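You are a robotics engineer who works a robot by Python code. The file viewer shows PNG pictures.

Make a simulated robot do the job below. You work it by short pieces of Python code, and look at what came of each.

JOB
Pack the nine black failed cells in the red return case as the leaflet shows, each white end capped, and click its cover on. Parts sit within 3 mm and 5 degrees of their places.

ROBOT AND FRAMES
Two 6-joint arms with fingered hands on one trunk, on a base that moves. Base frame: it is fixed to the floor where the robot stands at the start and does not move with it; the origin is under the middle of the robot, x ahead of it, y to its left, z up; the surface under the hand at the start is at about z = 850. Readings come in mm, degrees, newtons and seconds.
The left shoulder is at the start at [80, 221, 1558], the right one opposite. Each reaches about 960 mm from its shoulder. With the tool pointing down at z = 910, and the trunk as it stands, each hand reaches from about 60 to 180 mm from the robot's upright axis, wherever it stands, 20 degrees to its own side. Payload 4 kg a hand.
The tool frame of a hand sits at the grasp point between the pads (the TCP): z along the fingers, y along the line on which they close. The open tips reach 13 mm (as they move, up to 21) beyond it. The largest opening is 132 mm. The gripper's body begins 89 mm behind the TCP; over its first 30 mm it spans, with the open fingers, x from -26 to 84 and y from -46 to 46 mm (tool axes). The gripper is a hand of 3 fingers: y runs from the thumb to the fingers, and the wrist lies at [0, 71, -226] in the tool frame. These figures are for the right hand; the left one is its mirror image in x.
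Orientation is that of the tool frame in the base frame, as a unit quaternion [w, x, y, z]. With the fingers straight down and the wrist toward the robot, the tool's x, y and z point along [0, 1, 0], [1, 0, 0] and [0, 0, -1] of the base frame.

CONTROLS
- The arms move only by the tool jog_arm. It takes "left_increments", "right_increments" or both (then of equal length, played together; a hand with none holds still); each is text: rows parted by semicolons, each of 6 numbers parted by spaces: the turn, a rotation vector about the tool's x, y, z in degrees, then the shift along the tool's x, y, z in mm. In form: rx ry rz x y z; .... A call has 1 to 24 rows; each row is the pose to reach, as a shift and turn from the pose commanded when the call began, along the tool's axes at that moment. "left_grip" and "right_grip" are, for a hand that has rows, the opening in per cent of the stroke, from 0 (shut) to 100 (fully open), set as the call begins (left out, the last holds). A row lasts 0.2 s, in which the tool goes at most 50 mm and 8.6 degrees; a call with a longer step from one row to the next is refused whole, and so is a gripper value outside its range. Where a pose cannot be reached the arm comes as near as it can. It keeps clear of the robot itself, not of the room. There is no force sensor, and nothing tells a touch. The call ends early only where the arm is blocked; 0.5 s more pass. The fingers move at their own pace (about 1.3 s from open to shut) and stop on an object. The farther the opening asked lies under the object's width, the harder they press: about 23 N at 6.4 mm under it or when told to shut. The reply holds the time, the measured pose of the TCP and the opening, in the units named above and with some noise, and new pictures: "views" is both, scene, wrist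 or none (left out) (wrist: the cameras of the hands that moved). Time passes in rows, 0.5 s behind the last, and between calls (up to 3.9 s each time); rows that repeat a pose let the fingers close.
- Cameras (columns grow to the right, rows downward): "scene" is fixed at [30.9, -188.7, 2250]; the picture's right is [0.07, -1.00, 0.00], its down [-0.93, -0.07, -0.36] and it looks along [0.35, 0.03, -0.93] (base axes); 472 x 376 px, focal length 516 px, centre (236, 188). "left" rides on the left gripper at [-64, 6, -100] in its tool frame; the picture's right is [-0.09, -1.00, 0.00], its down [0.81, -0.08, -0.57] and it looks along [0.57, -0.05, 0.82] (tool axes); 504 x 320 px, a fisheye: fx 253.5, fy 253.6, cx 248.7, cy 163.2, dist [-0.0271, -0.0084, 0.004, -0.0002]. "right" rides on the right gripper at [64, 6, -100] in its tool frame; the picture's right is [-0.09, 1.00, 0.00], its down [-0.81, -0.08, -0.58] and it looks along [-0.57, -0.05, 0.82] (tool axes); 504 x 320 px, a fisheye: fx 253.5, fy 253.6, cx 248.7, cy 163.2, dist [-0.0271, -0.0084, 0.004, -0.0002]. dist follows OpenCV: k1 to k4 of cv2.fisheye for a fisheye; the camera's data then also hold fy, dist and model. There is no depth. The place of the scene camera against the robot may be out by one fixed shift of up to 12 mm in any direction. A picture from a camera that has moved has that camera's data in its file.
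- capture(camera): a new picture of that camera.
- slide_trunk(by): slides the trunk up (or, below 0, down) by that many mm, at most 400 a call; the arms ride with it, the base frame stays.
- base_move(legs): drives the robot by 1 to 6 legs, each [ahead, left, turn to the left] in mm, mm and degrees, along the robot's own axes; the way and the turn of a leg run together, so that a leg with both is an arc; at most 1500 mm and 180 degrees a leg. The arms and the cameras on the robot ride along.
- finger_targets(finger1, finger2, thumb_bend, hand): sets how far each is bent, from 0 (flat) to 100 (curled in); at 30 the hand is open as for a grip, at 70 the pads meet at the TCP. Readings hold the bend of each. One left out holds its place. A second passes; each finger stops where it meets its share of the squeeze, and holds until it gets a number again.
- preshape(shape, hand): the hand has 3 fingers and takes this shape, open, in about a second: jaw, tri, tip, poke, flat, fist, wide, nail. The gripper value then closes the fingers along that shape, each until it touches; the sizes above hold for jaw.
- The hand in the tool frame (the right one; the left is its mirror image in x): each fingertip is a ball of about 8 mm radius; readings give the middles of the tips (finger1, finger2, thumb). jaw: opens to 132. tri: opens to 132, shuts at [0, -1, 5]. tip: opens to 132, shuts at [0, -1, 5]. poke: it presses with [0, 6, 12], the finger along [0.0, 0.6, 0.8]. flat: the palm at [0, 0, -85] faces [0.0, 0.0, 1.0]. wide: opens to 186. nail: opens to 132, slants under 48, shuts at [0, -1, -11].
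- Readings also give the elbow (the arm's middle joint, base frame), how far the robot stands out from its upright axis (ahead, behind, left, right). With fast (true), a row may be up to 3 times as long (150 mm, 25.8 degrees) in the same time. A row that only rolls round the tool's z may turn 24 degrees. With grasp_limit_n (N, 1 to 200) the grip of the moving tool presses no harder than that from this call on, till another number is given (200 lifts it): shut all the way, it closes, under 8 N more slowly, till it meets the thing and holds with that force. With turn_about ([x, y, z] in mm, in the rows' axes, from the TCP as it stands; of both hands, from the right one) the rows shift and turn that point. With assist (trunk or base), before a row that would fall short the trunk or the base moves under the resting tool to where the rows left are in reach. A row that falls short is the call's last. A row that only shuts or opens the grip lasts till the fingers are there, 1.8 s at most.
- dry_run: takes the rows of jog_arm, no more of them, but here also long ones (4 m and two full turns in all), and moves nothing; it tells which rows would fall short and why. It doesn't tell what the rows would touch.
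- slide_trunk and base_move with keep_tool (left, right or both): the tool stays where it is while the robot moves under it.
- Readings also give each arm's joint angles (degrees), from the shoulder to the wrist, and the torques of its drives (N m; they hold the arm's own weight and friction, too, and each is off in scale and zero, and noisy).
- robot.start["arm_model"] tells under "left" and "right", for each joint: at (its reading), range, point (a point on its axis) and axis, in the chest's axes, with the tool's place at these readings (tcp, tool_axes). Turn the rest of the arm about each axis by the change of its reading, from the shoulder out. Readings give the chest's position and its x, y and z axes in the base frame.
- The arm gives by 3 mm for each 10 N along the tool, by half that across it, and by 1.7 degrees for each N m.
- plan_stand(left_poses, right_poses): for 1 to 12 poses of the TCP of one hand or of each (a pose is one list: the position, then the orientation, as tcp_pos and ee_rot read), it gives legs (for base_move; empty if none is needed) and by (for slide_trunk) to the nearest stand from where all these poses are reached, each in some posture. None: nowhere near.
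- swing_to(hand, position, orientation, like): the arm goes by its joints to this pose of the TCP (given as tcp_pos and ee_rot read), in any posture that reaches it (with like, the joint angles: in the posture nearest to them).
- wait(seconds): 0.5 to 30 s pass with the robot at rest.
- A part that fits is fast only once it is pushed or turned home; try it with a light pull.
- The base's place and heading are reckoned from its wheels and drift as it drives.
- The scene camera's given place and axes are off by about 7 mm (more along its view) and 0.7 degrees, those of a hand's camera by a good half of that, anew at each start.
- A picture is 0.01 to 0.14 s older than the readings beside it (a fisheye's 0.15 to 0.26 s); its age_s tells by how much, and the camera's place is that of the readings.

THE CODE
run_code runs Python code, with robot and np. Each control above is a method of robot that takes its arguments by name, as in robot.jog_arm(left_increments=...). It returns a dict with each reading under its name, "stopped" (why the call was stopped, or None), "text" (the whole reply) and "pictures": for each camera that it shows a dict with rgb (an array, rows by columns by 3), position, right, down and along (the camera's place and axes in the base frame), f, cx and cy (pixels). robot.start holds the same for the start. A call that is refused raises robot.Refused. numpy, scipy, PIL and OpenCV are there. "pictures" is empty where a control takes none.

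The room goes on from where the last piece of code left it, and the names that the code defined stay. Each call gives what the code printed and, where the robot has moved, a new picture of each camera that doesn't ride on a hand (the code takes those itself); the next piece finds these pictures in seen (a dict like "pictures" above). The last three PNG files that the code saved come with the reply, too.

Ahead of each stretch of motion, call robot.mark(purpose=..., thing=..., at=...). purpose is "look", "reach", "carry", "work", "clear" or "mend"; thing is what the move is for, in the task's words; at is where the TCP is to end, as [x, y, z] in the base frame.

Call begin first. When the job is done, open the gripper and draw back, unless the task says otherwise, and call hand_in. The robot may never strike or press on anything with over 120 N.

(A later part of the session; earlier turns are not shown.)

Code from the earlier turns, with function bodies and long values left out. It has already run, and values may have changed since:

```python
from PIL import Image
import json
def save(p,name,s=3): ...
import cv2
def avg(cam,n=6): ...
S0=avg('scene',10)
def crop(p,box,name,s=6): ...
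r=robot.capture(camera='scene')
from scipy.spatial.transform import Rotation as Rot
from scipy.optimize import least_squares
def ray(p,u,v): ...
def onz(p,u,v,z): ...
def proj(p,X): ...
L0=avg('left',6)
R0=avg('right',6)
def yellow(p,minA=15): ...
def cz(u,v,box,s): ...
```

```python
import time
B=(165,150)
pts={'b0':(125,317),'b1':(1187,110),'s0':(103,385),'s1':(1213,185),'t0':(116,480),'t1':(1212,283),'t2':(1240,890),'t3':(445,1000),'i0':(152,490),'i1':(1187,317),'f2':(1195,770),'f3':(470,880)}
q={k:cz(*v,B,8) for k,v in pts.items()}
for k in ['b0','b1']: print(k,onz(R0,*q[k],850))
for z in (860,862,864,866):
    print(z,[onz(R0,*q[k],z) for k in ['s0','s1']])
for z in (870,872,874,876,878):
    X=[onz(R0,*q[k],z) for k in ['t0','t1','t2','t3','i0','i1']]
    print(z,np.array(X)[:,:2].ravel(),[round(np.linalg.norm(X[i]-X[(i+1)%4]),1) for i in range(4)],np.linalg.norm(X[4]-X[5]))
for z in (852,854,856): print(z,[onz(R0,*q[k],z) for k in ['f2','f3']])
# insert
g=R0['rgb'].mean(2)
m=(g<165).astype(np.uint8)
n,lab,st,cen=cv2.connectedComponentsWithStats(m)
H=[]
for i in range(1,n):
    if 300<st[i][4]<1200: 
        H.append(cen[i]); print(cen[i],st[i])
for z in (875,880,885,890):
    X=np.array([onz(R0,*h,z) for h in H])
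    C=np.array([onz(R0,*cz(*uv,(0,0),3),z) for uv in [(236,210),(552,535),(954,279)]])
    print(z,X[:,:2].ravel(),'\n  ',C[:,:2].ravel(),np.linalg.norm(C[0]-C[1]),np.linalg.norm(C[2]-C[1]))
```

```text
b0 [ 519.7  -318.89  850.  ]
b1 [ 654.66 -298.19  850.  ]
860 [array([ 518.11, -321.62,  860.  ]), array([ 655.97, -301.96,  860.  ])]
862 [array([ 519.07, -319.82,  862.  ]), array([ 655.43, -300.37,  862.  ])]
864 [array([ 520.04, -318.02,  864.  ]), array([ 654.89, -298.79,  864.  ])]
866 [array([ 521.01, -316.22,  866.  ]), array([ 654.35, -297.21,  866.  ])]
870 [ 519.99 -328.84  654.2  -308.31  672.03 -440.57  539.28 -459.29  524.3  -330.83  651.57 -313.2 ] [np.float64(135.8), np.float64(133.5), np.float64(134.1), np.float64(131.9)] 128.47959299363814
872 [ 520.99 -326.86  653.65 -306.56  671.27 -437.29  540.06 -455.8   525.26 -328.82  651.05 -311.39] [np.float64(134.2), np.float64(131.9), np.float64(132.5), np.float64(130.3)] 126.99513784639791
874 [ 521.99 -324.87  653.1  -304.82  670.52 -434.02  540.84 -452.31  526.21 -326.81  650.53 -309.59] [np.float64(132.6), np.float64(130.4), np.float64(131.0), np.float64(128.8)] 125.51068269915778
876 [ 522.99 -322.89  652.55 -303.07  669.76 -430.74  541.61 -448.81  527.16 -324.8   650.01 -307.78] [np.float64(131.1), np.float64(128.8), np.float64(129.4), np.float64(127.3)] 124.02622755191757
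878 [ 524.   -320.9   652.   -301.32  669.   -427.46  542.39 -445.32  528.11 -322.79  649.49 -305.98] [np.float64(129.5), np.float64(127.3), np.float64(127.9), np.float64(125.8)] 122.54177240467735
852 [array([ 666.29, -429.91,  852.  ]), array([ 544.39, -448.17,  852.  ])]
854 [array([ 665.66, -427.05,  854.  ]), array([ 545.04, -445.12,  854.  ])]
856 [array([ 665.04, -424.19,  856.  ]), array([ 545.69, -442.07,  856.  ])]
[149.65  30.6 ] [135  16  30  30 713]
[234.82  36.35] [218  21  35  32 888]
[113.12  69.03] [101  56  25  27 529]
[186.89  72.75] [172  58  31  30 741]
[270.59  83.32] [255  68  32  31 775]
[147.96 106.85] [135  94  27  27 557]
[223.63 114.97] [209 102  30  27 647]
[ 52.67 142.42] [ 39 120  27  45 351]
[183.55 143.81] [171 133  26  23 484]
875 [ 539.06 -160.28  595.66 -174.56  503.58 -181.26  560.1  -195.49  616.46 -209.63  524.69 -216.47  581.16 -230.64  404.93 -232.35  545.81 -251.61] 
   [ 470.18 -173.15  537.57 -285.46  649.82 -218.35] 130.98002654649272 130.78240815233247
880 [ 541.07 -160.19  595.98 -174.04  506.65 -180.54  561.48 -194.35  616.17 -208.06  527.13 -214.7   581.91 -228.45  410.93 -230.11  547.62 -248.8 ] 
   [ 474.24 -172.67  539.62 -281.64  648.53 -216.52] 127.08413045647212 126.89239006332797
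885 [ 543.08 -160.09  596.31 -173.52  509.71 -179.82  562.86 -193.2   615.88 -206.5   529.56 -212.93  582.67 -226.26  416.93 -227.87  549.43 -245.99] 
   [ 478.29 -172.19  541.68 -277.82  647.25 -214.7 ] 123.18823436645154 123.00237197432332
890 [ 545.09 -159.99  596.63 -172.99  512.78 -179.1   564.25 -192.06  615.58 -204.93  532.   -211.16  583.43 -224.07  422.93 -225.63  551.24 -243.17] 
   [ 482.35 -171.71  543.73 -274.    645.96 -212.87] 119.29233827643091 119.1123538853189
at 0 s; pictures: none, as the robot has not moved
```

```python
AM=robot.start['arm_model']
ST=dict(robot.start)
def q2R(q): return Rot.from_quat([q[1],q[2],q[3],q[0]]).as_matrix()
def R2q(R):
    q=Rot.from_matrix(R).as_quat(); return [q[3],q[0],q[1],q[2]]
def rv(v): return Rot.from_rotvec(np.radians(v)).as_matrix()
def Rz(a): return rv([0,0,a])
def Ry(a): return rv([0,a,0])
def Rx(a): return rv([a,0,0])
def rodr(ax,t):
    K=np.array([[0,-ax[2],ax[1]],[ax[2],0,-ax[0]],[-ax[1],ax[0],0]])
    return np.eye(3)+np.sin(t)*K+(1-np.cos(t))*K@K
JI=[0,1,3,4,5,6]
MD={}
for h in AM:
    m=AM[h]
    U,_,Vt=np.linalg.svd(np.array(m['tool_axes']).T)
    MD[h]=dict(at=np.array(m['at'])[JI],rng=np.array(m['range'])[JI],pt=np.array(m['point'])[JI],ax=np.array([np.array(a)/np.linalg.norm(a) for a in np.array(m['axis'])[JI]]),tcp=np.array(m['tcp']),R=U@Vt)
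def chest(st=None):
    st=st or ST
    return np.array(st['chest position']),np.array(st['chest axes']).T
def fk(h,q,ch=None,full=False):
    m=MD[h]; cp,cR=ch or chest()
    R=cR.copy(); t=cp.copy(); pts=[]; axs=[]
    for i in range(6):
        pts.append(R@m['pt'][i]+t); axs.append(R@m['ax'][i])
        Ri=rodr(m['ax'][i],np.radians(q[i]-m['at'][i]))
        t=t+R@(m['pt'][i]-Ri@m['pt'][i]); R=R@Ri
    p=R@m['tcp']+t; RR=R@m['R']
    return (p,RR,np.array(pts),np.array(axs)) if full else (p,RR)
def ik(h,p,R,q0,ch=None,it=60):
    q=np.array(q0,float)
    for _ in range(it):
        pp,RR,pts,axs=fk(h,q,ch,True)
        e=np.r_[p-pp,200*Rot.from_matrix(R@RR.T).as_rotvec()]
        if np.linalg.norm(e)<0.02: break
        J=np.r_[np.cross(axs,pp-pts).T,200*axs.T]
        dq=np.degrees(np.linalg.solve(J.T@J+25*np.eye(6),J.T@e))
        s=np.abs(dq).max()
        if s>20: dq*=20/s
        q+=dq
    return q,np.linalg.norm(e)
def margin(h,q):
    r=MD[h]['rng']; return np.minimum(q-r[:,0],r[:,1]-q)
def wrap(q): return (np.array(q)+180)%360-180
def iks(h,p,R,ch=None):
    q,e=ik(h,p,R,[0,30,60,30,-40,30],ch)
    if e>1: q,e=ik(h,p,R,[0,30,60,-60,40,-90],ch)
    if e>1: return []
    q=wrap(q)
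    q2=q.copy(); q2[3]+=180; q2[4]*=-1; q2[5]+=180
    return [q,wrap(q2)]
def curq(h): return np.array(ST[h+'_joint angles'])[JI]
for h in AM: print(fk(h,curq(h)))
RD=np.array([[0,1,0],[1,0,0],[0,0,-1.]]).T
# tool-down orientation at several yaws
for h,p in [('right',[563,-193,885]),('right',[596,-374,885]),('right',[420,-250,950])]:
    print(h,p)
    for yaw in range(-180,180,30):
        s=iks(h,np.array(p,float),Rz(yaw)@RD)
        print(yaw,[(np.round(q).astype(int).tolist(),int(margin(h,q).min())) for q in s])
```

```text
(array([597.2 , 219.94, 944.88]), array([[ 0.,  1.,  0.],
       [ 1., -0., -0.],
       [-0.,  0., -1.]]))
(array([ 597.36, -221.7 ,  945.49]), array([[-0.,  1.,  0.],
       [ 1.,  0., -0.],
       [-0.,  0., -1.]]))
right [563, -193, 885]
-180 [([-4, 6, 77, -4, -43, -174], -2), ([-4, 6, 77, 176, 43, 6], -12)]
-150 [([1, 8, 75, 26, -50, 138], 33), ([1, 8, 75, -154, 50, -42], 9)]
-120 [([4, 12, 69, 39, -67, 105], 48), ([4, 12, 69, -141, 67, -75], 23)]
-90 [([5, 19, 60, 40, -84, 79], 30), ([5, 19, 60, -140, 84, -101], 24)]
-60 [([4, 26, 48, 33, -98, 54], 17), ([4, 26, 48, -147, 98, -126], 16)]
-30 [([1, 33, 36, 19, -105, 28], 10), ([1, 33, 36, -161, 105, -152], 2)]
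0 [([-3, 37, 29, 2, -106, 3], 8), ([-3, 37, 29, -178, 106, -177], -14)]
30 [([-7, 35, 34, -15, -106, -22], 9), ([-7, 35, 34, 165, 106, 158], 0)]
60 [([-10, 28, 45, -30, -100, -48], 15), ([-10, 28, 45, 150, 100, 132], 14)]
90 [([-12, 21, 57, -39, -88, -73], 27), ([-12, 21, 57, 141, 88, 107], 23)]
120 [([-11, 14, 67, -40, -71, -98], 44), ([-11, 14, 67, 140, 71, 82], 24)]
150 [([-9, 8, 74, -30, -53, -129], 42), ([-9, 8, 74, 150, 53, 51], 14)]
right [596, -374, 885]
-180 [([19, 16, 63, 18, -43, 152], 20), ([19, 16, 63, -162, 43, -28], 1)]
-150 [([22, 20, 57, 37, -57, 112], 55), ([22, 20, 57, -143, 57, -68], 21)]
-120 [([24, 28, 45, 42, -73, 84], 41), ([24, 28, 45, -138, 73, -96], 25)]
-90 [([23, 42, 21, 37, -82, 55], 18), ([23, 42, 21, -143, 82, -125], 18)]
-60 []
-30 []
0 []
30 []
60 [([9, 39, 25, -37, -83, -58], 22), ([9, 39, 25, 143, 83, 122], 21)]
90 [([9, 27, 47, -42, -72, -86], 43), ([9, 27, 47, 138, 72, 94], 25)]
120 [([11, 20, 58, -36, -55, -116], 56), ([11, 20, 58, 144, 55, 64], 20)]
150 [([14, 16, 64, -15, -42, -157], 15), ([14, 16, 64, 165, 42, 23], 0)]
right [420, -250, 950]
-180 [([6, -17, 111, 5, -54, 173], 0), ([6, -17, 111, -175, 54, -7], -11)]
-150 [([13, -15, 109, 29, -66, 132], 37), ([13, -15, 109, -151, 66, -48], 12)]
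-120 [([16, -10, 105, 39, -85, 104], 29), ([16, -10, 105, -141, 85, -76], 22)]
-90 [([16, -4, 99, 40, -104, 81], 10), ([16, -4, 99, -140, 104, -99], 10)]
-60 [([13, 1, 94, 33, -120, 57], -5), ([13, 1, 94, -147, 120, -123], -5)]
-30 [([9, 4, 91, 18, -131, 28], -16), ([9, 4, 91, -162, 131, -152], -16)]
0 [([4, 5, 90, -4, -134, -5], -19), ([4, 5, 90, 176, 134, 175], -19)]
30 [([-1, 3, 92, -23, -128, -38], -13), ([-1, 3, 92, 157, 128, 142], -13)]
60 [([-5, -1, 96, -36, -116, -65], 0), ([-5, -1, 96, 144, 116, 115], 0)]
90 [([-7, -6, 101, -40, -99, -88], 16), ([-7, -6, 101, 140, 99, 92], 16)]
120 [([-6, -11, 106, -37, -79, -112], 36), ([-6, -11, 106, 143, 79, 68], 20)]
150 [([-1, -16, 110, -23, -61, -143], 28), ([-1, -16, 110, 157, 61, 37], 6)]
at 0 s; pictures: none, as the robot has not moved
```

```python
print([onz(S0,u/3,v/3,850) for u,v in [(240,895),(620,878),(1000,853),(1410,828),(165,740),(190,250),(1365,183),(335,420),(755,415)]])
ps=[robot.capture(camera='right') for i in range(4)]
print(ps[0].keys()); print([p['pictures']['right']['position'] for p in ps],[p['pictures']['right']['along']*100 for p in ps])
pT=np.array(ST['right_tcp_pos']); RT=q2R(ST['right_ee_rot'])
def tocam(p,pT,RT):
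    c=dict(p); c['position']=RT.T@(p['position']-pT)
    for k in ['right','down','along']: c[k]=RT.T@p[k]
    return c
cT=tocam(R0,pT,RT); print({k:cT[k]*(1 if k=='position' else 100) for k in ['position','right','down','along']})
print(proj(cT,np.array([[12,74,5],[-12,74,5],[0,-75,4]]))*3+1)
def onx(p,u,v,x):
    d=ray(p,u,v); return p['position']+d*(x-p['position'][0])/d[0]
for uv,x in [((1222,322),12),((1297,345),21),((1392,493),22),((1193,447),-12),((303,458),0),((190,655),10)]:
    print(uv,onx(cT,*cz(*uv,(0,0),3),x))
d=robot.dry_run(right_increments="0 0 30 0 0 -30"); print(d['text'])
def best(h,p,R,dz,dx=0,dy=0,sgn=-1):
    cp,cR=chest(); s=iks(h,np.array(p,float),R,(cp+[dx,dy,dz],cR))
    s=[q for q in s if q[4]*sgn>0]
    if not s: return None
    return s[0]
def pickR(th,al):  # cell heading th, tilt al
    return Rz(th)@Ry(al)@Rz(-90)@RD
def placeR(hd,al):
    return Rz(hd)@Ry(al-90)@Rz(-90)@RD
print(pickR(0,10),placeR(0,10))
tests={'ins':([563,-193,888],Rz(-59)@RD),'insP':([596,-374,892],Rz(-82)@RD),'c1':([380,-122,872],pickR(7.7,0)),'c5':([362,20,872],pickR(7.7,0)),'c9':([343,162,872],pickR(7.7,0)),'c9up':([343,162,930],pickR(7.7,0)),'c9t':([343,162,872],pickR(7.7,10)),
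'pl':([596,-374,915],placeR(52.7,0)),'plt':([596,-374,915],placeR(52.7,10)),'pl8':([596,-374,915],placeR(7.7,0)),
'cap809':([809,-422,866],Rz(-150)@RD),'cap760':([760,-285,866],Rz(-150)@RD),'cap702':([702,-495,866],Rz(-150)@RD),'cap415':([415,246,866],Rz(-130)@RD),'cap620':([620,214,866],Rz(-130)@RD),'capP':([596,-374,930],Rz(-150)@RD),'cover':([390,-265,950],Rz(-150)@RD)}
for k,(p,R) in tests.items():
    print(k)
    for dz in (0,-100,-200,-300):
        q=best('right',p,R,dz)
        print('   ',dz,None if q is None else (np.round(q).astype(int).tolist(),int(margin('right',q).min())),end='')
    print()
```

```text
[array([215.49, 244.27, 850.  ]), array([255.29, -93.14, 850.  ]), array([ 302.61, -433.12,  850.  ]), array([ 352.47, -804.19,  850.  ]), array([351.04, 339.16, 850.  ]), array([873.06, 416.82, 850.  ]), array([1046.27, -816.89,  850.  ]), array([688.43, 234.11, 850.  ]), array([ 724.66, -185.27,  850.  ])]
dict_keys(['stopped', 'text', 'taken', 'pictures'])
[array([ 606.6, -157. , 1043.1]), array([ 606.6, -157. , 1043.1]), array([ 606.6, -157. , 1043.1]), array([ 606.6, -157. , 1043.1])] [array([ -5.48, -57.35, -81.74]), array([ -5.48, -57.35, -81.74]), array([ -5.48, -57.35, -81.74]), array([ -5.48, -57.35, -81.74])]
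{'position': array([  63.06,    6.46, -100.2 ]), 'right': array([-9.24, 99.57,  0.07]), 'down': array([-81.47,  -7.52, -57.48]), 'along': array([-57.23,  -5.36,  81.83])}
[[1173.42  348.8 ]
 [1150.14  466.7 ]
 [ 340.65  477.64]]
(1222, 322) [12.   92.06 16.56]
(1297, 345) [ 21.    87.35 -12.27]
(1392, 493) [ 22.    73.73 -51.26]
(1193, 447) [-12.    86.89  10.48]
(303, 458) [  0.   -89.69  13.23]
(190, 655) [ 10.   -69.24 -51.23]
right hand would fall short: row 1 (row 1: joint 5 at its end (1 is at the shoulder); short by 29.0 mm and 28.0 degrees; no clear posture reaches the last pose from here; it does with the base 318.0 mm ahead and -318.0 to the left; it does with the tool turned by [4.0, -14.0, 0.0] degrees about the base axes; with assist the robot looks for a place from which the rows are in reach)
right fingertips at the last pose, as now bent (base frame): [[669.0, -247.0, 969.0], [657.0, -268.0, 969.0], [534.0, -183.0, 970.0]]
[[ 0.98  0.   -0.17]
 [ 0.   -1.    0.  ]
 [-0.17 -0.   -0.98]] [[ 0.17  0.    0.98]
 [ 0.   -1.    0.  ]
 [ 0.98  0.   -0.17]]
ins
    0 ([4, 26, 49, 32, -99, 54], 16)    -100 ([4, 22, 72, 36, -115, 65], 0)    -200 ([4, 24, 86, 42, -127, 76], -12)    -300 ([4, 29, 95, 51, -137, 91], -22)
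insP
    0 ([23, 47, 12, 34, -83, 48], 10)    -100 ([23, 32, 58, 36, -109, 65], 6)    -200 ([23, 32, 74, 40, -122, 76], -6)    -300 ([23, 37, 83, 48, -132, 88], -16)
c1
    0 ([-5, -9, 91, 40, -85, 83], 29)    -100 ([-5, -11, 109, 40, -98, 94], 16)    -200 ([-5, -8, 124, 43, -111, 106], 4)    -300 ([-5, 0, 134, 51, -124, 121], -8)
c5
    0 ([-30, -5, 87, 39, -69, 103], 45)    -100 ([-30, -7, 106, 37, -83, 113], 32)    -200 ([-30, -4, 120, 37, -96, 123], 18)    -300 ([-30, 4, 130, 39, -111, 135], 4)
c9
    0 ([-49, 7, 73, 35, -57, 118], 54)    -100 ([-49, 5, 93, 31, -72, 128], 43)    -200 ([-49, 8, 106, 29, -86, 137], 29)    -300 ([-49, 14, 116, 29, -100, 144], 15)
c9up
    0 ([-49, 5, 85, 32, -66, 124], 47)    -100 ([-49, 6, 101, 29, -80, 133], 35)    -200 ([-49, 11, 112, 29, -94, 141], 20)    -300 ([-49, 20, 119, 30, -108, 149], 7)
c9t
    0 ([-46, 13, 66, 41, -64, 118], 50)    -100 ([-46, 10, 86, 37, -78, 130], 37)    -200 ([-46, 12, 100, 36, -91, 139], 24)    -300 ([-46, 18, 110, 37, -104, 149], 11)
pl
    0 None    -100 None    -200 None    -300 ([41, 33, 56, 88, -133, -2], -18)
plt
    0 None    -100 None    -200 ([40, 37, 38, 67, -129, -20], -13)    -300 ([40, 32, 63, 84, -134, 6], -18)
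pl8
    0 None    -100 ([40, 10, 55, 91, -88, -25], 27)    -200 ([40, 3, 81, 90, -88, -6], 27)    -300 ([40, 2, 99, 90, -88, 11], 27)
cap809
    0 None    -100 None    -200 None    -300 None
cap760
    0 None    -100 None    -200 ([9, 43, 50, 27, -63, 135], 36)    -300 ([9, 45, 64, 25, -77, 142], 29)
cap702
    0 None    -100 None    -200 ([29, 46, 44, 36, -71, 115], 41)    -300 ([29, 47, 59, 34, -84, 124], 31)
cap415
    0 ([-55, 25, 47, -6, -32, -171], 0)    -100 ([-55, 20, 72, -4, -52, -174], -1)    -200 ([-55, 21, 87, -3, -68, -175], -2)    -300 ([-55, 26, 97, -3, -83, -176], -3)
cap620
    0 None    -100 None    -200 ([-38, 42, 51, 10, -55, 165], 7)    -300 ([-38, 44, 65, 8, -70, 168], 4)
capP
    0 ([22, 18, 68, 35, -64, 118], 50)    -100 ([22, 18, 86, 31, -78, 128], 36)    -200 ([22, 22, 97, 31, -91, 136], 23)    -300 ([22, 29, 104, 32, -104, 143], 11)
cover
    0 ([18, -18, 112, 31, -67, 127], 34)    -100 ([18, -17, 128, 29, -82, 136], 19)    -200 ([18, -9, 140, 29, -100, 145], 7)    -300 ([18, 5, 148, 33, -119, 157], -3)
at 0 s; pictures: scene
```

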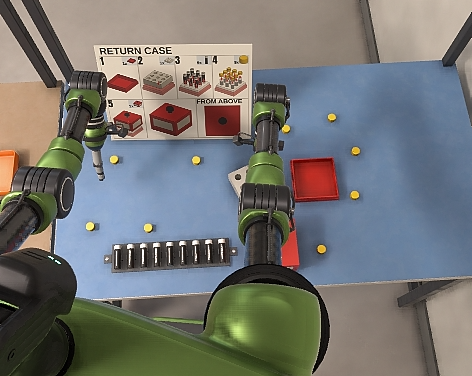

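```python
def tile(items,name,s=8,cols=3):
    ims=[]
    for p,box,pts in items:
        x0,y0,x1,y1=box
        im=np.clip(p['rgb'],0,255).astype(np.uint8)[y0:y1,x0:x1]
        im=cv2.resize(im,None,fx=s,fy=s,interpolation=cv2.INTER_CUBIC)
        im=np.ascontiguousarray(im)
        if pts is not None:
            for j,pp in enumerate(pts if isinstance(pts,list) else [pts]):
                col=[(0,255,0),(255,0,255),(0,255,255),(255,128,0)][j%4]
                for u,v in pp:
                    if np.isfinite(u): cv2.circle(im,(int(round((u-x0+0.5)*s-0.5)),int(round((v-y0+0.5)*s-0.5))),1,col,-1)
        ims.append(im)
    h=max(i.shape[0] for i in ims); w=max(i.shape[1] for i in ims)
    cols=min(cols,len(ims)); rows=-(-len(ims)//cols)
    out=np.zeros((rows*h,cols*w,3),np.uint8)
    for k,i in enumerate(ims): out[(k//cols)*h:(k//cols)*h+i.shape[0],(k%cols)*w:(k%cols)*w+i.shape[1]]=i
    Image.fromarray(out).save(name)
def sph(c,C,r,n=60):
    d=C-c['position']; L=np.linalg.norm(d); d=d/L
    e1=np.cross(d,[0,1,0.]); e1/=np.linalg.norm(e1); e2=np.cross(d,e1)
    t=np.linspace(0,2*np.pi,n,endpoint=False)
    rr=r*np.sqrt(1-(r/L)**2)
    return C-d*r*r/L+rr*(np.outer(np.cos(t),e1)+np.outer(np.sin(t),e2))
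cL=tocam(L0,np.array(ST['left_tcp_pos']),q2R(ST['left_ee_rot']))
tipsR=np.array([[12,74,5],[-12,74,5],[0,-75.4,4.]]); tipsL=tipsR*[-1,1,1]
it=[]
for C,b in zip(tipsR,[(370,80,430,140),(365,120,425,180),(75,125,135,185)]): it.append((R0,b,proj(cT,sph(cT,C,8))))
for C,b in zip(tipsL,[(65,85,125,145),(75,120,135,180),(345,125,405,185)]): it.append((L0,b,proj(cL,sph(cL,C,8))))
tile(it,'a.png')
```

```text
at 0 s; pictures: a.png
```

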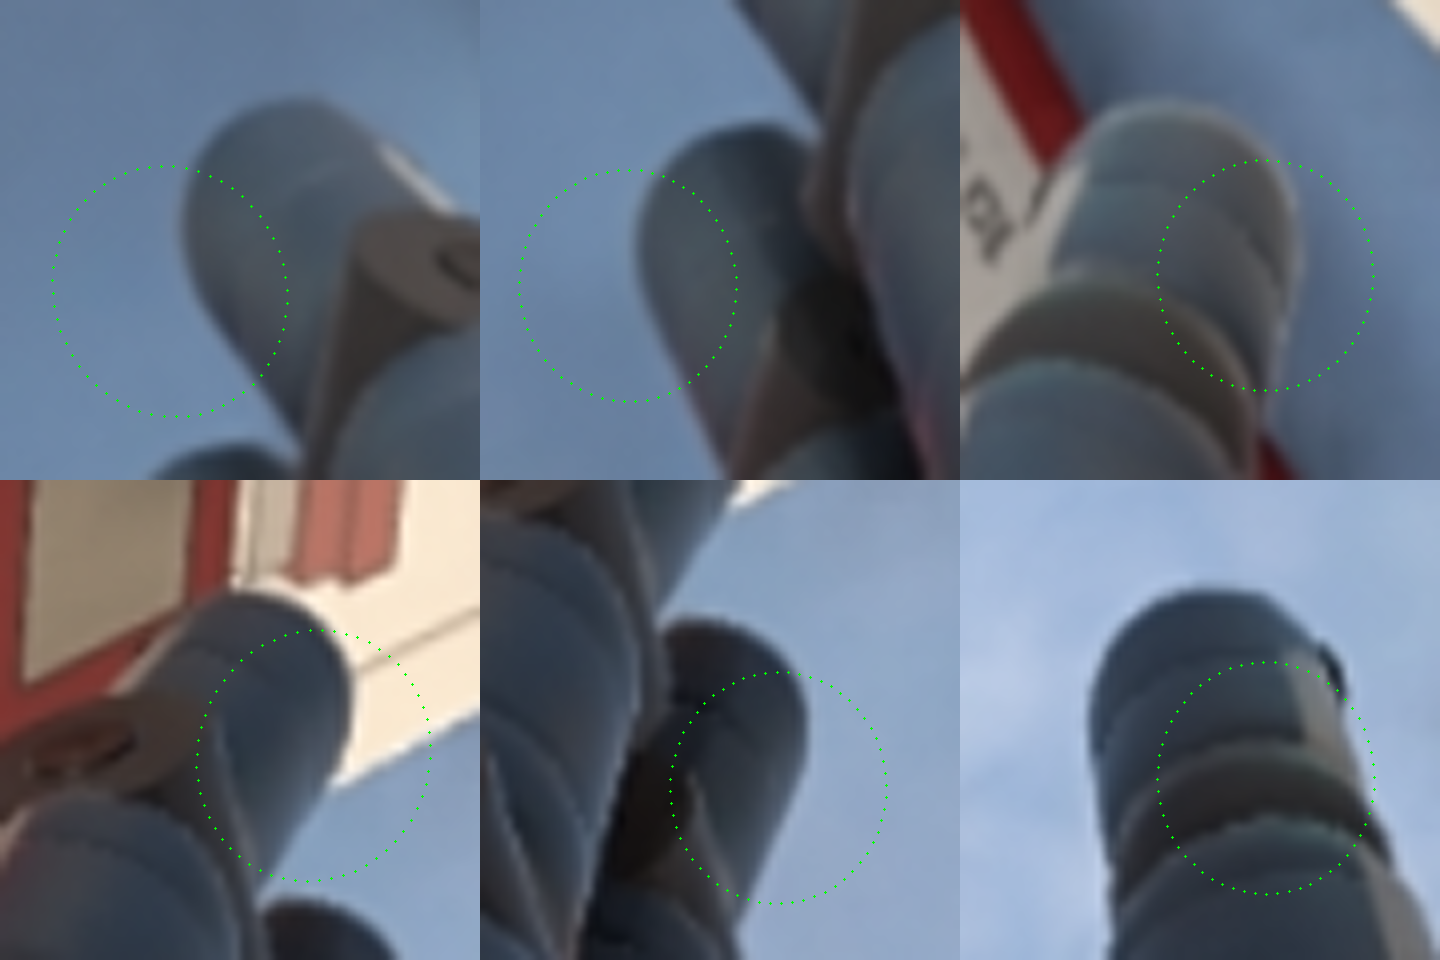

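```python
def nomcam(h):
    s=1 if h=='right' else -1
    c=dict(f=253.5,fy=253.6,cx=248.7,cy=163.2,dist=np.array(R0['dist']),model='fisheye')
    r=np.array([-0.0924,0.9957*s,0.0]); a=np.array([-0.5723*s,-0.0536,0.8183])
    r=np.array([-0.0924,0.9957*s,0.0007*s]); r/=np.linalg.norm(r); a-=r*(a@r); a/=np.linalg.norm(a)
    c.update(position=np.array([63.5*s,6.2,-100.]),right=r,along=a,down=np.cross(a,r))
    return c
def adj(c,x):
    c=dict(c); M=np.c_[c['right'],c['down'],c['along']]
    c['position']=c['position']+M@x[:3]; M=M@rv(x[3:6])
    c['right'],c['down'],c['along']=M.T
    return c
def world(c,pT,RT,rgb=None):
    w=dict(c); w['position']=pT+RT@c['position']
    for k in ['right','down','along']: w[k]=RT@c[k]
    if rgb is not None: w['rgb']=rgb
    return w
NR=nomcam('right')
obs=np.array([[406.8,107.3],[397.8,149.6],[102.3,152.3]])
f=lambda x: np.r_[((proj(adj(NR,x),tipsR)-obs)/1.0).ravel(),x/[4,4,8,.4,.4,.4]]
s=least_squares(f,np.zeros(6)); XR=s.x; print(XR,s.fun); CR=adj(NR,XR); print(CR['position'])
R0c=world(CR,pT,RT,R0['rgb'])
for zt in (850,):
    for k in ['b0','b1']: print(k,onz(R0c,*q_[k],zt)) if False else None
qq={k:cz(*v,B,8) for k,v in pts.items()}
print([onz(R0c,*qq[k],850) for k in ['b0','b1']])
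for z in (860,862,864): print(z,[onz(R0c,*qq[k],z) for k in ['s0','s1']])
for z in (872,874,876):
    X=[onz(R0c,*qq[k],z) for k in ['t0','t1','t2','t3','i0','i1']]
    print(z,np.array(X)[:,:2].ravel(),[round(float(np.linalg.norm(X[i]-X[(i+1)%4])),1) for i in range(4)],np.linalg.norm(X[4]-X[5]))
for z in (852,854,856): print(z,[onz(R0c,*qq[k],z) for k in ['f2','f3']])
for z in (875,880,885):
    C=np.array([onz(R0c,*cz(*uv,(0,0),3),z) for uv in [(236,210),(552,535),(954,279)]])
    print(z,C[:,:2].ravel(),np.linalg.norm(C[0]-C[1]),np.linalg.norm(C[2]-C[1]))
print('cover',[onz(R0c,*cz(*uv,(0,0),5),850) for uv in [(308,397),(598,942)]])
for z in (910,915,920,925): print(z,[onz(R0c,*cz(*uv,(0,0),5),z) for uv in [(45,578),(140,1210)]],onz(S0,*cz(555,1118,(220,105),7),z),onz(S0,*cz(522,795,(220,105),7),z))
for uv,x in [((1222,322),12),((1297,345),21),((1392,493),22),((1193,447),-12),((303,458),0),((190,655),10)]:
    print(uv,onx(CR,*cz(*uv,(0,0),3),x))
```

```text
[-1.22  2.95 13.36 -0.09  0.03 -0.25] [ 0.03 -0.57 -0.21  0.35  0.2   0.35 -0.31  0.74  1.67 -0.23  0.07 -0.61]
[ 53.56   4.04 -90.76]
[array([ 521.5 , -321.39,  850.  ]), array([ 650.  , -300.95,  850.  ])]
860 [array([ 520.24, -323.57,  860.  ]), array([ 651.15, -304.13,  860.  ])]
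862 [array([ 521.2 , -321.76,  862.  ]), array([ 650.61, -302.55,  862.  ])]
864 [array([ 522.17, -319.95,  864.  ]), array([ 650.07, -300.96,  864.  ])]
872 [ 523.32 -327.94  648.83 -307.97  666.01 -431.74  541.79 -450.24  527.37 -329.77  646.39 -312.56] [127.1, 125.0, 125.6, 123.7] 120.26197849981911
874 [ 524.32 -325.94  648.28 -306.22  665.24 -428.46  542.56 -446.73  528.32 -327.75  645.87 -310.75] [125.5, 123.4, 124.0, 122.2] 118.77433889831399
876 [ 525.32 -323.94  647.72 -304.47  664.48 -425.18  543.33 -443.22  529.27 -325.73  645.35 -308.95] [123.9, 121.9, 122.5, 120.6] 117.28669929680873
852 [array([ 661.56, -426.33,  852.  ]), array([ 545.5 , -444.58,  852.  ])]
854 [array([ 660.93, -423.47,  854.  ]), array([ 546.15, -441.51,  854.  ])]
856 [array([ 660.3 , -420.61,  856.  ]), array([ 546.79, -438.45,  856.  ])]
875 [ 474.84 -182.48  538.98 -288.47  644.83 -224.47] 123.88760986422379 123.69194010110878
880 [ 478.92 -181.98  541.04 -284.63  643.55 -222.65] 119.98395604699571 119.79445176740673
885 [ 483.   -181.47  543.09 -280.79  642.27 -220.82] 116.08030222976765 115.89696343370466
cover [array([ 430.19, -187.72,  850.  ]), array([ 450.69, -316.33,  850.  ])]
910 [array([ 410.22, -190.78,  910.  ]), array([ 281.69, -358.83,  910.  ])] [ 337.11 -331.96  910.  ] [ 463.15 -315.41  910.  ]
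915 [array([ 418.06, -189.8 ,  915.  ]), array([ 294.72, -351.06,  915.  ])] [ 335.97 -331.43  915.  ] [ 461.54 -314.94  915.  ]
920 [array([ 425.9 , -188.82,  920.  ]), array([ 307.76, -343.28,  920.  ])] [ 334.83 -330.89  920.  ] [ 459.93 -314.47  920.  ]
925 [array([ 433.74, -187.84,  925.  ]), array([ 320.8 , -335.51,  925.  ])] [ 333.68 -330.36  925.  ] [ 458.31 -313.99  925.  ]
(1222, 322) [12.   73.9   4.69]
(1297, 345) [ 21.    66.93 -22.28]
(1392, 493) [ 22.    56.04 -52.9 ]
(1193, 447) [-12.    74.48   6.18]
(303, 458) [  0.   -76.98   4.55]
(190, 655) [ 10.   -57.62 -51.02]
at 0 s; pictures: none, as the robot has not moved
```

```python
def seg(a,b,r,n=None):
    a=np.array(a,float); b=np.array(b,float); n=n or max(2,int(np.linalg.norm(b-a)/10)+1)
    return np.c_[np.linspace(a,b,n),np.full(n,r)]
HAND=np.vstack([seg([x,32,-16],[x,44,-48],10) for x in (12,-12)]+[seg([x,44,-48],[x,36,-100],11) for x in (12,-12)]+[seg([0,-32,-16],[0,-44,-48],11),seg([0,-44,-48],[0,-36,-100],13),
  seg([0,-20,-112],[0,20,-112],30),seg([0,0,-141],[0,71,-226],36),seg([66,6,-102],[30,6,-112],24),[[0,71,-226,57]]])
def spheres(h,q,ch):
    p,R,pts,axs=fk(h,q,ch,True)
    Hh=HAND.copy()
    if h=='left': Hh[:,0]*=-1
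    W=np.c_[Hh[:,:3]@R.T+p,Hh[:,3]]
    return np.vstack([W,seg(pts[4],pts[2],45,10),[[*pts[2],70]]])
def boxd(S,c,hd,half,z0,z1):
    L=(S[:,:3]-[c[0],c[1],(z0+z1)/2])@Rz(hd)
    d=np.abs(L)-[half[0],half[1],(z1-z0)/2]
    return (np.linalg.norm(np.maximum(d,0),axis=1)+np.minimum(d.max(1),0)-S[:,3]).min()
def clear_cover(S): return min(boxd(S,(376,-262),9,(66,66),850,923),boxd(S,(376,-262),9,(17,17),850,952))
def clear_leaf(S):
    a=np.array([724.7,-185.3,850]); e=np.array([-0.086,0.996,0]); n=np.array([0.996,0.086,0])
    up=n*np.cos(np.radians(60))+np.array([0,0,np.sin(np.radians(60))])
    L=S[:,:3]-a; s=np.clip(L@e,0,421); t=np.clip(L@up,0,300)
    return (np.linalg.norm(L-np.outer(s,e)-np.outer(t,up),axis=1)-S[:,3]).min()
C0=np.array([596,-375.]); cp0,cR0=chest()
for al in (12,):
  for hd in (-127,-105,-82,-60,-37,-15,8,20,30,40,53):
    out=[]
    for dz in (0,-50,-100,-150,-200,-250,-300):
        mm=[];cl=[];tb=[];lf=[]
        for i,j in [(-1,-1),(-1,1),(1,-1),(1,1)]:
            xy=C0+(Rz(8.2)@[37*i,37*j,0])[:2]
            q=best('right',[*xy,908],placeR(hd,al),dz)
            if q is None: mm.append(-99); continue
            mm.append(margin('right',q).min()); S=spheres('right',q,(cp0+[0,0,dz],cR0))
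            cl.append(clear_cover(S)); tb.append((S[:,2]-S[:,3]).min()-850); lf.append(clear_leaf(S))
        out.append('%4d/%3d'%(min(mm),min(cl) if cl else -99))
    print(al,hd,' | '.join(out),'table',round(min(tb)) if tb else None,'leaf',round(min(lf)) if lf else None)
```

```text
12 -127  -99/-99 |  -99/-99 |  -99/-99 |  -99/ 74 |  -99/ 45 |  -99/  8 |   -7/-41 table 29 leaf 5
12 -105  -99/-99 |  -99/-99 |  -99/ 43 |    8/ 23 |   -1/  4 |   -7/-12 |   -5/-44 table -13 leaf 62
12 -82  -99/-13 |   19/-13 |   13/-13 |    0/-13 |   -7/-13 |    0/-22 |    8/-48 table -35 leaf 97
12 -60    8/-53 |   22/-53 |   16/-53 |   -6/-54 |    5/-54 |   19/-54 |   27/-54 table -37 leaf 123
12 -37    4/-41 |   15/-41 |   41/-41 |   47/-41 |   38/-41 |   29/-44 |   22/-50 table -38 leaf 140
12 -15   26/-21 |   51/-21 |   51/-21 |   49/-21 |   40/-21 |   31/-21 |   24/-29 table -38 leaf 154
12 8  -99/ -7 |   24/ -7 |   22/ -7 |   20/ -7 |   19/ -7 |   18/ -7 |   16/-10 table -38 leaf 167
12 20  -99/  9 |  -99/  9 |   11/  9 |    8/  9 |    6/  9 |    5/  6 |    4/ -1 table -34 leaf 174
12 30  -99/-99 |  -99/ 21 |  -99/ 21 |    0/ 21 |   -2/ 21 |   -4/ 14 |   -4/  3 table -26 leaf 179
12 40  -99/-99 |  -99/-99 |  -99/ 31 |  -99/ 31 |  -10/ 31 |  -12/ 24 |  -13/  4 table -14 leaf 185
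12 53  -99/-99 |  -99/-99 |  -99/-99 |  -99/ 41 |  -99/ 41 |  -21/ 35 |  -24/ -3 table 8 leaf 192
at 0 s; pictures: none, as the robot has not moved
```

```python
import re
from scipy.spatial.transform import Slerp
from scipy.interpolate import CubicSpline, PchipInterpolator
def drytips(h,row):
    t=robot.dry_run(**{h+'_increments':row})['text']
    m=re.search(r'\(base frame\): (\[\[.*?\]\])',t)
    return np.array(json.loads(m.group(1)))
def get_cmd(h):
    D=900; ax=[]; mid=[]
    for i in range(3):
        v=[0,0,0]; v[i]=D
        a=drytips(h,'0 0 0 %g %g %g'%tuple(v)).mean(0); v[i]=-D
        b=drytips(h,'0 0 0 %g %g %g'%tuple(v)).mean(0)
        ax.append((a-b)/(2*D)); mid.append((a+b)/2)
    U,_,Vt=np.linalg.svd(np.array(ax).T); R=U@Vt
    return np.mean(mid,0)-R@np.mean(ST[h+'_fingertips'],0),R
CMD={h:get_cmd(h) for h in ('left','right')}
def meas(h='right'): return np.array(ST[h+'_tcp_pos']),q2R(ST[h+'_ee_rot'])
def ang(A,Bm): return np.degrees(Rot.from_matrix(A@Bm.T).as_rotvec())
for h in CMD: print(CMD[h][0],ang(CMD[h][1],RD),meas(h)[0],ang(meas(h)[1],RD))
def rows(h,poses):
    p0,R0_=CMD[h]; out=[]
    for p,R in poses:
        out.append(' '.join('%.3f'%v for v in np.r_[np.degrees(Rot.from_matrix(R0_.T@R).as_rotvec()),R0_.T@(p-p0)]))
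    return '; '.join(out)
def steps(h,poses):
    P_=[CMD[h]]+list(poses)
    return max(np.linalg.norm(a[0]-b[0]) for a,b in zip(P_,P_[1:])),max(np.linalg.norm(ang(a[1],b[1])) for a,b in zip(P_,P_[1:]))
def ease(n,a=2.0,b=2.5):
    t=np.arange(n)+0.5; w=np.minimum(1,np.minimum(t/a,(n-t)/b)); return np.cumsum(w)/w.sum()
def jpath(h,pT_,RT_,n,ch=None):
    q0=curq(h); pa,Ra=fk(h,q0,ch); pc,Rc=CMD[h]
    dp=pc-pa
    q1,e=ik(h,pT_-dp,RT_,q0,ch)
    out=[]
    dR=Rot.from_matrix(Rc@Ra.T).as_rotvec()
    for s in ease(n):
        p,R=fk(h,q0+(q1-q0)*s,ch); out.append((p+dp,Rot.from_rotvec(dR*(1-s)).as_matrix()@R))
    out[-1]=(np.array(pT_,float),RT_)
    return out,q1
pl,Rl=fk('left',[30,38.8,80,0,-100,0]); print(pl,Rl)
PL,q1=jpath('left',pl,Rl,14); print(q1,steps('left',PL))
PR,q1=jpath('right',np.array([562.6,-201.1,948]),Rz(-58.8)@RD,14); print(q1,steps('right',PR)); print(np.array([p for p,R in PR]))
print(robot.dry_run(left_increments=rows('left',PL),right_increments=rows('right',PR))['text'])
print(robot.dry_run(right_increments=rows('right',PR+[(np.array([596,-375,930.]),Rz(-82)@RD),(np.array([596,-375,888.]),Rz(-82)@RD)]))['text'])
```

```text
[598.57 221.16 943.11] [-0.02 -0.01  0.02] [600.8 220.7 942.4] [0. 0. 0.]
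[ 598.27 -221.3   944.49] [ 0.   -0.02  0.  ] [ 600.  -220.2  943. ] [-0.08  0.08  0.  ]
[ 719.88  589.42 1244.47] [[-0.5   0.45  0.74]
 [ 0.87  0.26  0.43]
 [ 0.    0.86 -0.52]]
[  29.96   38.64   80.61   -0.01 -100.45    0.03] (np.float64(46.855355728716695), np.float64(5.5915530850357476))
[   4.44   22.75   64.71   33.75 -109.89   59.7 ] (np.float64(7.5930066675191625), np.float64(5.163191385936664))
[[ 598.6  -221.21  943.85]
 [ 599.31 -220.94  942.13]
 [ 599.58 -220.52  940.3 ]
 [ 599.05 -219.98  938.99]
 [ 597.73 -219.26  938.17]
 [ 595.63 -218.29  937.81]
 [ 592.76 -217.02  937.91]
 [ 589.15 -215.39  938.47]
 [ 584.83 -213.34  939.49]
 [ 579.84 -210.83  941.  ]
 [ 574.2  -207.83  943.01]
 [ 567.98 -204.31  945.55]
 [ 563.98 -201.93  947.35]
 [ 562.6  -201.1   948.  ]]
every row is in reach
left fingertips at the last pose, as now bent (base frame): [[763.0, 600.0, 1305.0], [751.0, 621.0, 1306.0], [689.0, 571.0, 1179.0]]
right fingertips at the last pose, as now bent (base frame): [[611.0, -258.0, 942.0], [591.0, -270.0, 942.0], [524.0, -136.0, 943.0]]
right hand would fall short: row 16 (row 16: the arm is stretched; short by 5.0 mm and 0.0 degrees; the last pose is in reach with the trunk moved by -100.0 mm; with assist the robot looks for a place from which the rows are in reach)
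right fingertips at the last pose, as now bent (base frame): [[618.0, -446.0, 882.0], [595.0, -450.0, 882.0], [586.0, -300.0, 883.0]]
at 0 s; pictures: scene
```

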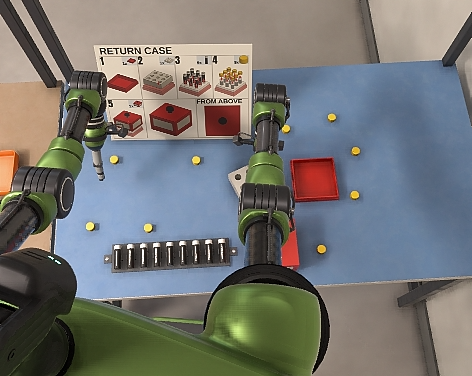

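```python
for z in (1000,1030,1060):
    a=onz(S0,282/3,137/3,z); b=onz(S0,757/3,132/3,z); print(z,a,b,np.linalg.norm(a-b))
q0=curq('left'); cl=[]
for p,R in PL:
    q0,e=ik('left',p,R,q0); cl.append(clear_leaf(spheres('left',q0,chest())))
print(np.array(cl))
VIEWS=[dict(name='start',rgb=R0['rgb'],pT=pT.copy(),RT=RT.copy(),cmd=CMD['right'],raw=R0,tips=np.array(ST['right_fingertips']))]
def upd(r):
    for k,v in r.items():
        if k not in ('pictures',): ST[k]=v
    if r.get('stopped'): print('STOPPED',r['stopped'])
def rep(h='right'):
    p,R=meas(h); pc,Rc=CMD[h]
    print('t %.1f'%ST['t'],'tcp',p,'meas-cmd',p-pc,ang(R,Rc),'w',ST[h+'_grip_width'],'q',curq(h),'chest',ST['chest position'][2])
def jog(poses,grip=None,left=None,**kw):
    a=dict(right_increments=rows('right',poses))
    if grip is not None: a['right_grip']=float(grip)
    if left is not None: a['left_increments']=rows('left',left)
    r=robot.jog_arm(**a,**kw); upd(r)
    CMD['right']=(np.array(poses[-1][0],float),poses[-1][1])
    if left is not None: CMD['left']=left[-1]
    if r.get('stopped') or 'short' in r['text'] or 'block' in r['text']: print(r['text'][:700])
    rep(); return r
def view(name,n=4):
    p=avg('right',n); pm,Rm=meas()
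    v=dict(name=name,rgb=p['rgb'],pT=pm,RT=Rm,cmd=CMD['right'],raw=p,tips=np.array(ST['right_fingertips']),w=ST['right_grip_width'])
    VIEWS.append(v); return v
def wc(v): return world(CR,v['pT'],v['RT'],v['rgb'])
if min(cl)>15:
    robot.mark(purpose='reach',thing='white insert',at=[563,-201,881])
    r=jog(PR,left=PL); print(r['text'])
    v=view('A'); save(v,'a.png')
```

```text
1000 [ 914.14  287.66 1000.  ] [ 953.28 -168.69 1000.  ] 458.024826843481
1030 [ 892.94  276.23 1030.  ] [ 931.14 -169.17 1030.  ] 447.03223099923747
1060 [ 871.74  264.79 1060.  ] [ 909.   -169.65 1060.  ] 436.03963515499385
[ 91.41  81.98  75.41  81.52  98.96 124.02 144.37 164.74 190.71 221.98 256.72 293.66 316.49 324.18]
t 4.3 tcp [ 562.6 -200.4  948.1] meas-cmd [0.  0.7 0.1] [0.   0.   0.01] w 132.0 q [   4.5   22.3   65.6   33.8 -110.2   59.8] chest 1558.7
t: 4.3
left_tcp_pos: [718.5, 586.9, 1245.9]
left_ee_rot: [0.247, 0.437, 0.754, 0.425]
left_grip_width: 132.1
left_shape: jaw
left_bend: [30.0, 30.0, 30.0]
left_fingertips: [[-11.9, 73.9, 4.9], [11.4, 73.6, 4.6], [0.0, -75.7, 4.0]]
left_joint angles: [30.0, 37.9, 0.0, 82.1, 0.1, -101.0, 0.0]
left_joint torques: [-1.3, 21.47, -2.4, 7.94, 0.21, 0.65, 0.12]
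left_elbow: [304.7, 349.6, 1288.3]
right_tcp_pos: [562.6, -200.4, 948.1]
right_ee_rot: [0.0, 0.963, 0.269, 0.0]
right_grip_width: 132.0
right_shape: jaw
right_bend: [30.0, 30.0, 30.0]
right_fingertips: [[12.7, 74.1, 5.8], [-12.0, 74.0, 5.5], [0.2, -75.4, 4.2]]
right_joint angles: [4.5, 22.3, 0.0, 65.6, 33.8, -110.2, 59.8]
right_joint torques: [-0.2, 19.01, -2.53, 6.12, 0.62, -0.52, -0.17]
right_elbow: [258.1, -235.2, 1225.8]
left joints allow a turn about the tool's z of: [160.0, -160.0]
right joints allow a turn about the tool's z of: [110.0, -10.0]
trunk travel left (down, up): [-811.0, 29.0]
robot x, y, heading: [1.6, -0.5, 0.0]
stands out: [774.0, 290.0, 631.0, 319.0]
chest position: [4.6, 0.8, 1558.7]
chest axes: [[1.0, 0.0, -0.003], [0.0, 1.0, -0.0007], [0.003, 0.0007, 1.0]]
at 4 s; pictures: scene, a.png
```

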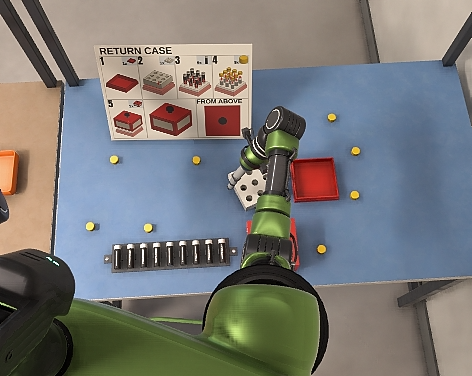

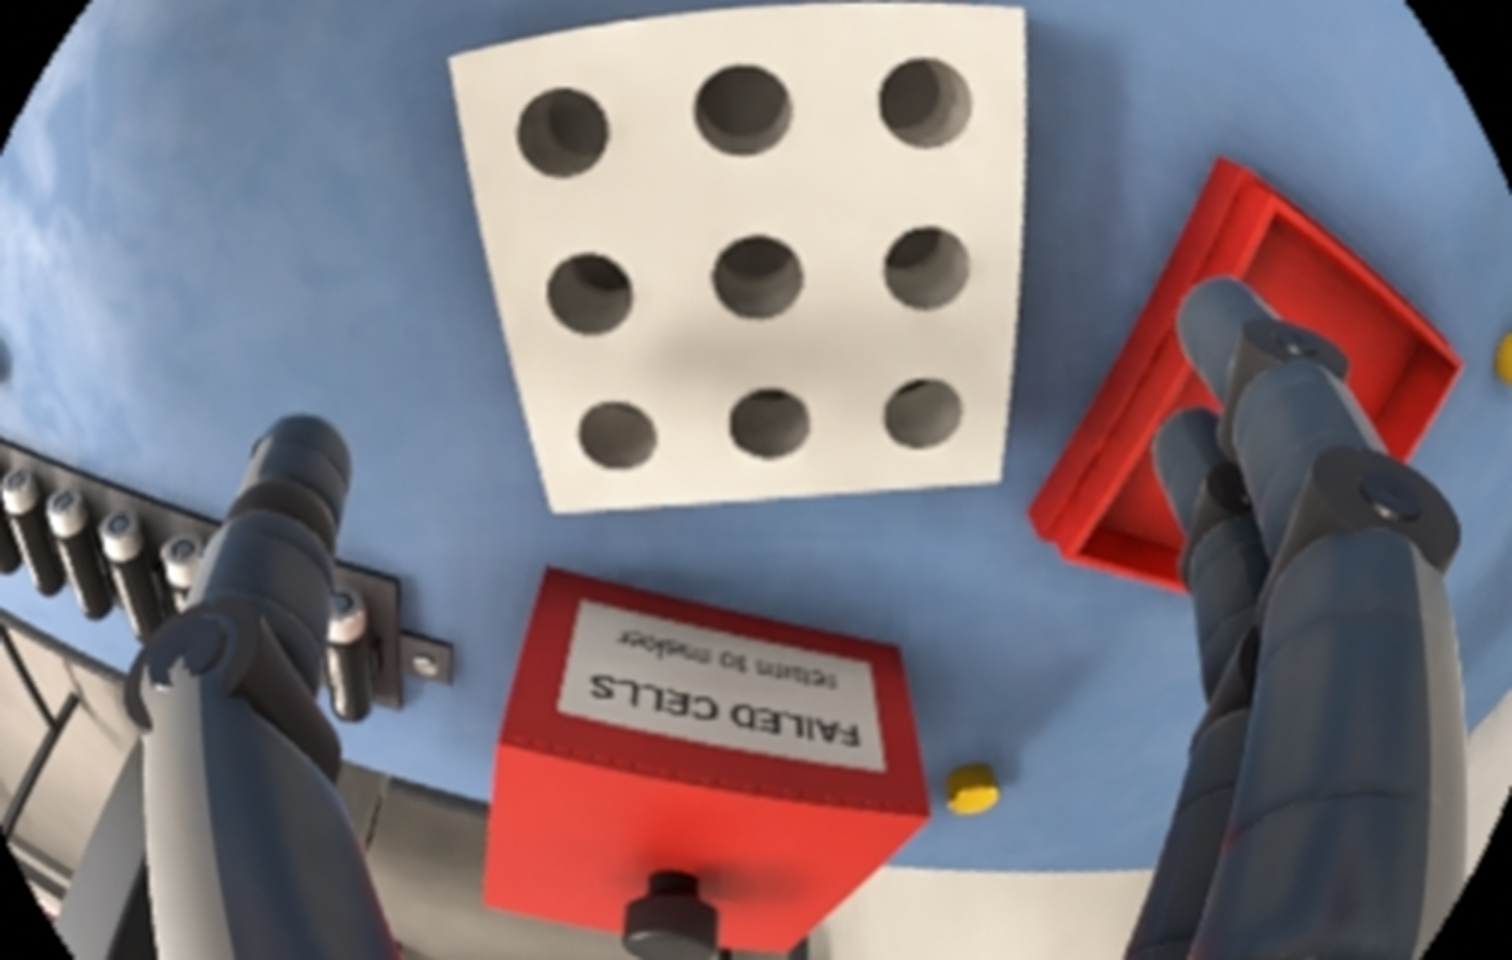

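```python
def trunk(by,**kw):
    r=robot.slide_trunk(by=by,**kw); upd(r)
    if 'keep_tool' not in kw:
        for h in CMD: CMD[h]=(CMD[h][0]+[0,0,by],CMD[h][1])
    rep(); return r
r=trunk(-35)
v=view('B'); save(v,'a.png')
c=get_cmd('right'); print(c[0],CMD['right'][0],ang(c[1],CMD['right'][1]))
```

```text
t 5.5 tcp [ 561.5 -200.5  912.5] meas-cmd [-1.1  0.6 -0.5] [-0.03  0.11  0.01] w 132.0 q [   4.5   22.3   65.4   33.8 -110.    59.7] chest 1525.2
[ 562.19 -201.04  912.5 ] [ 562.6 -201.1  913. ] [0.   0.01 0.01]
at 6 s; pictures: scene, a.png
```

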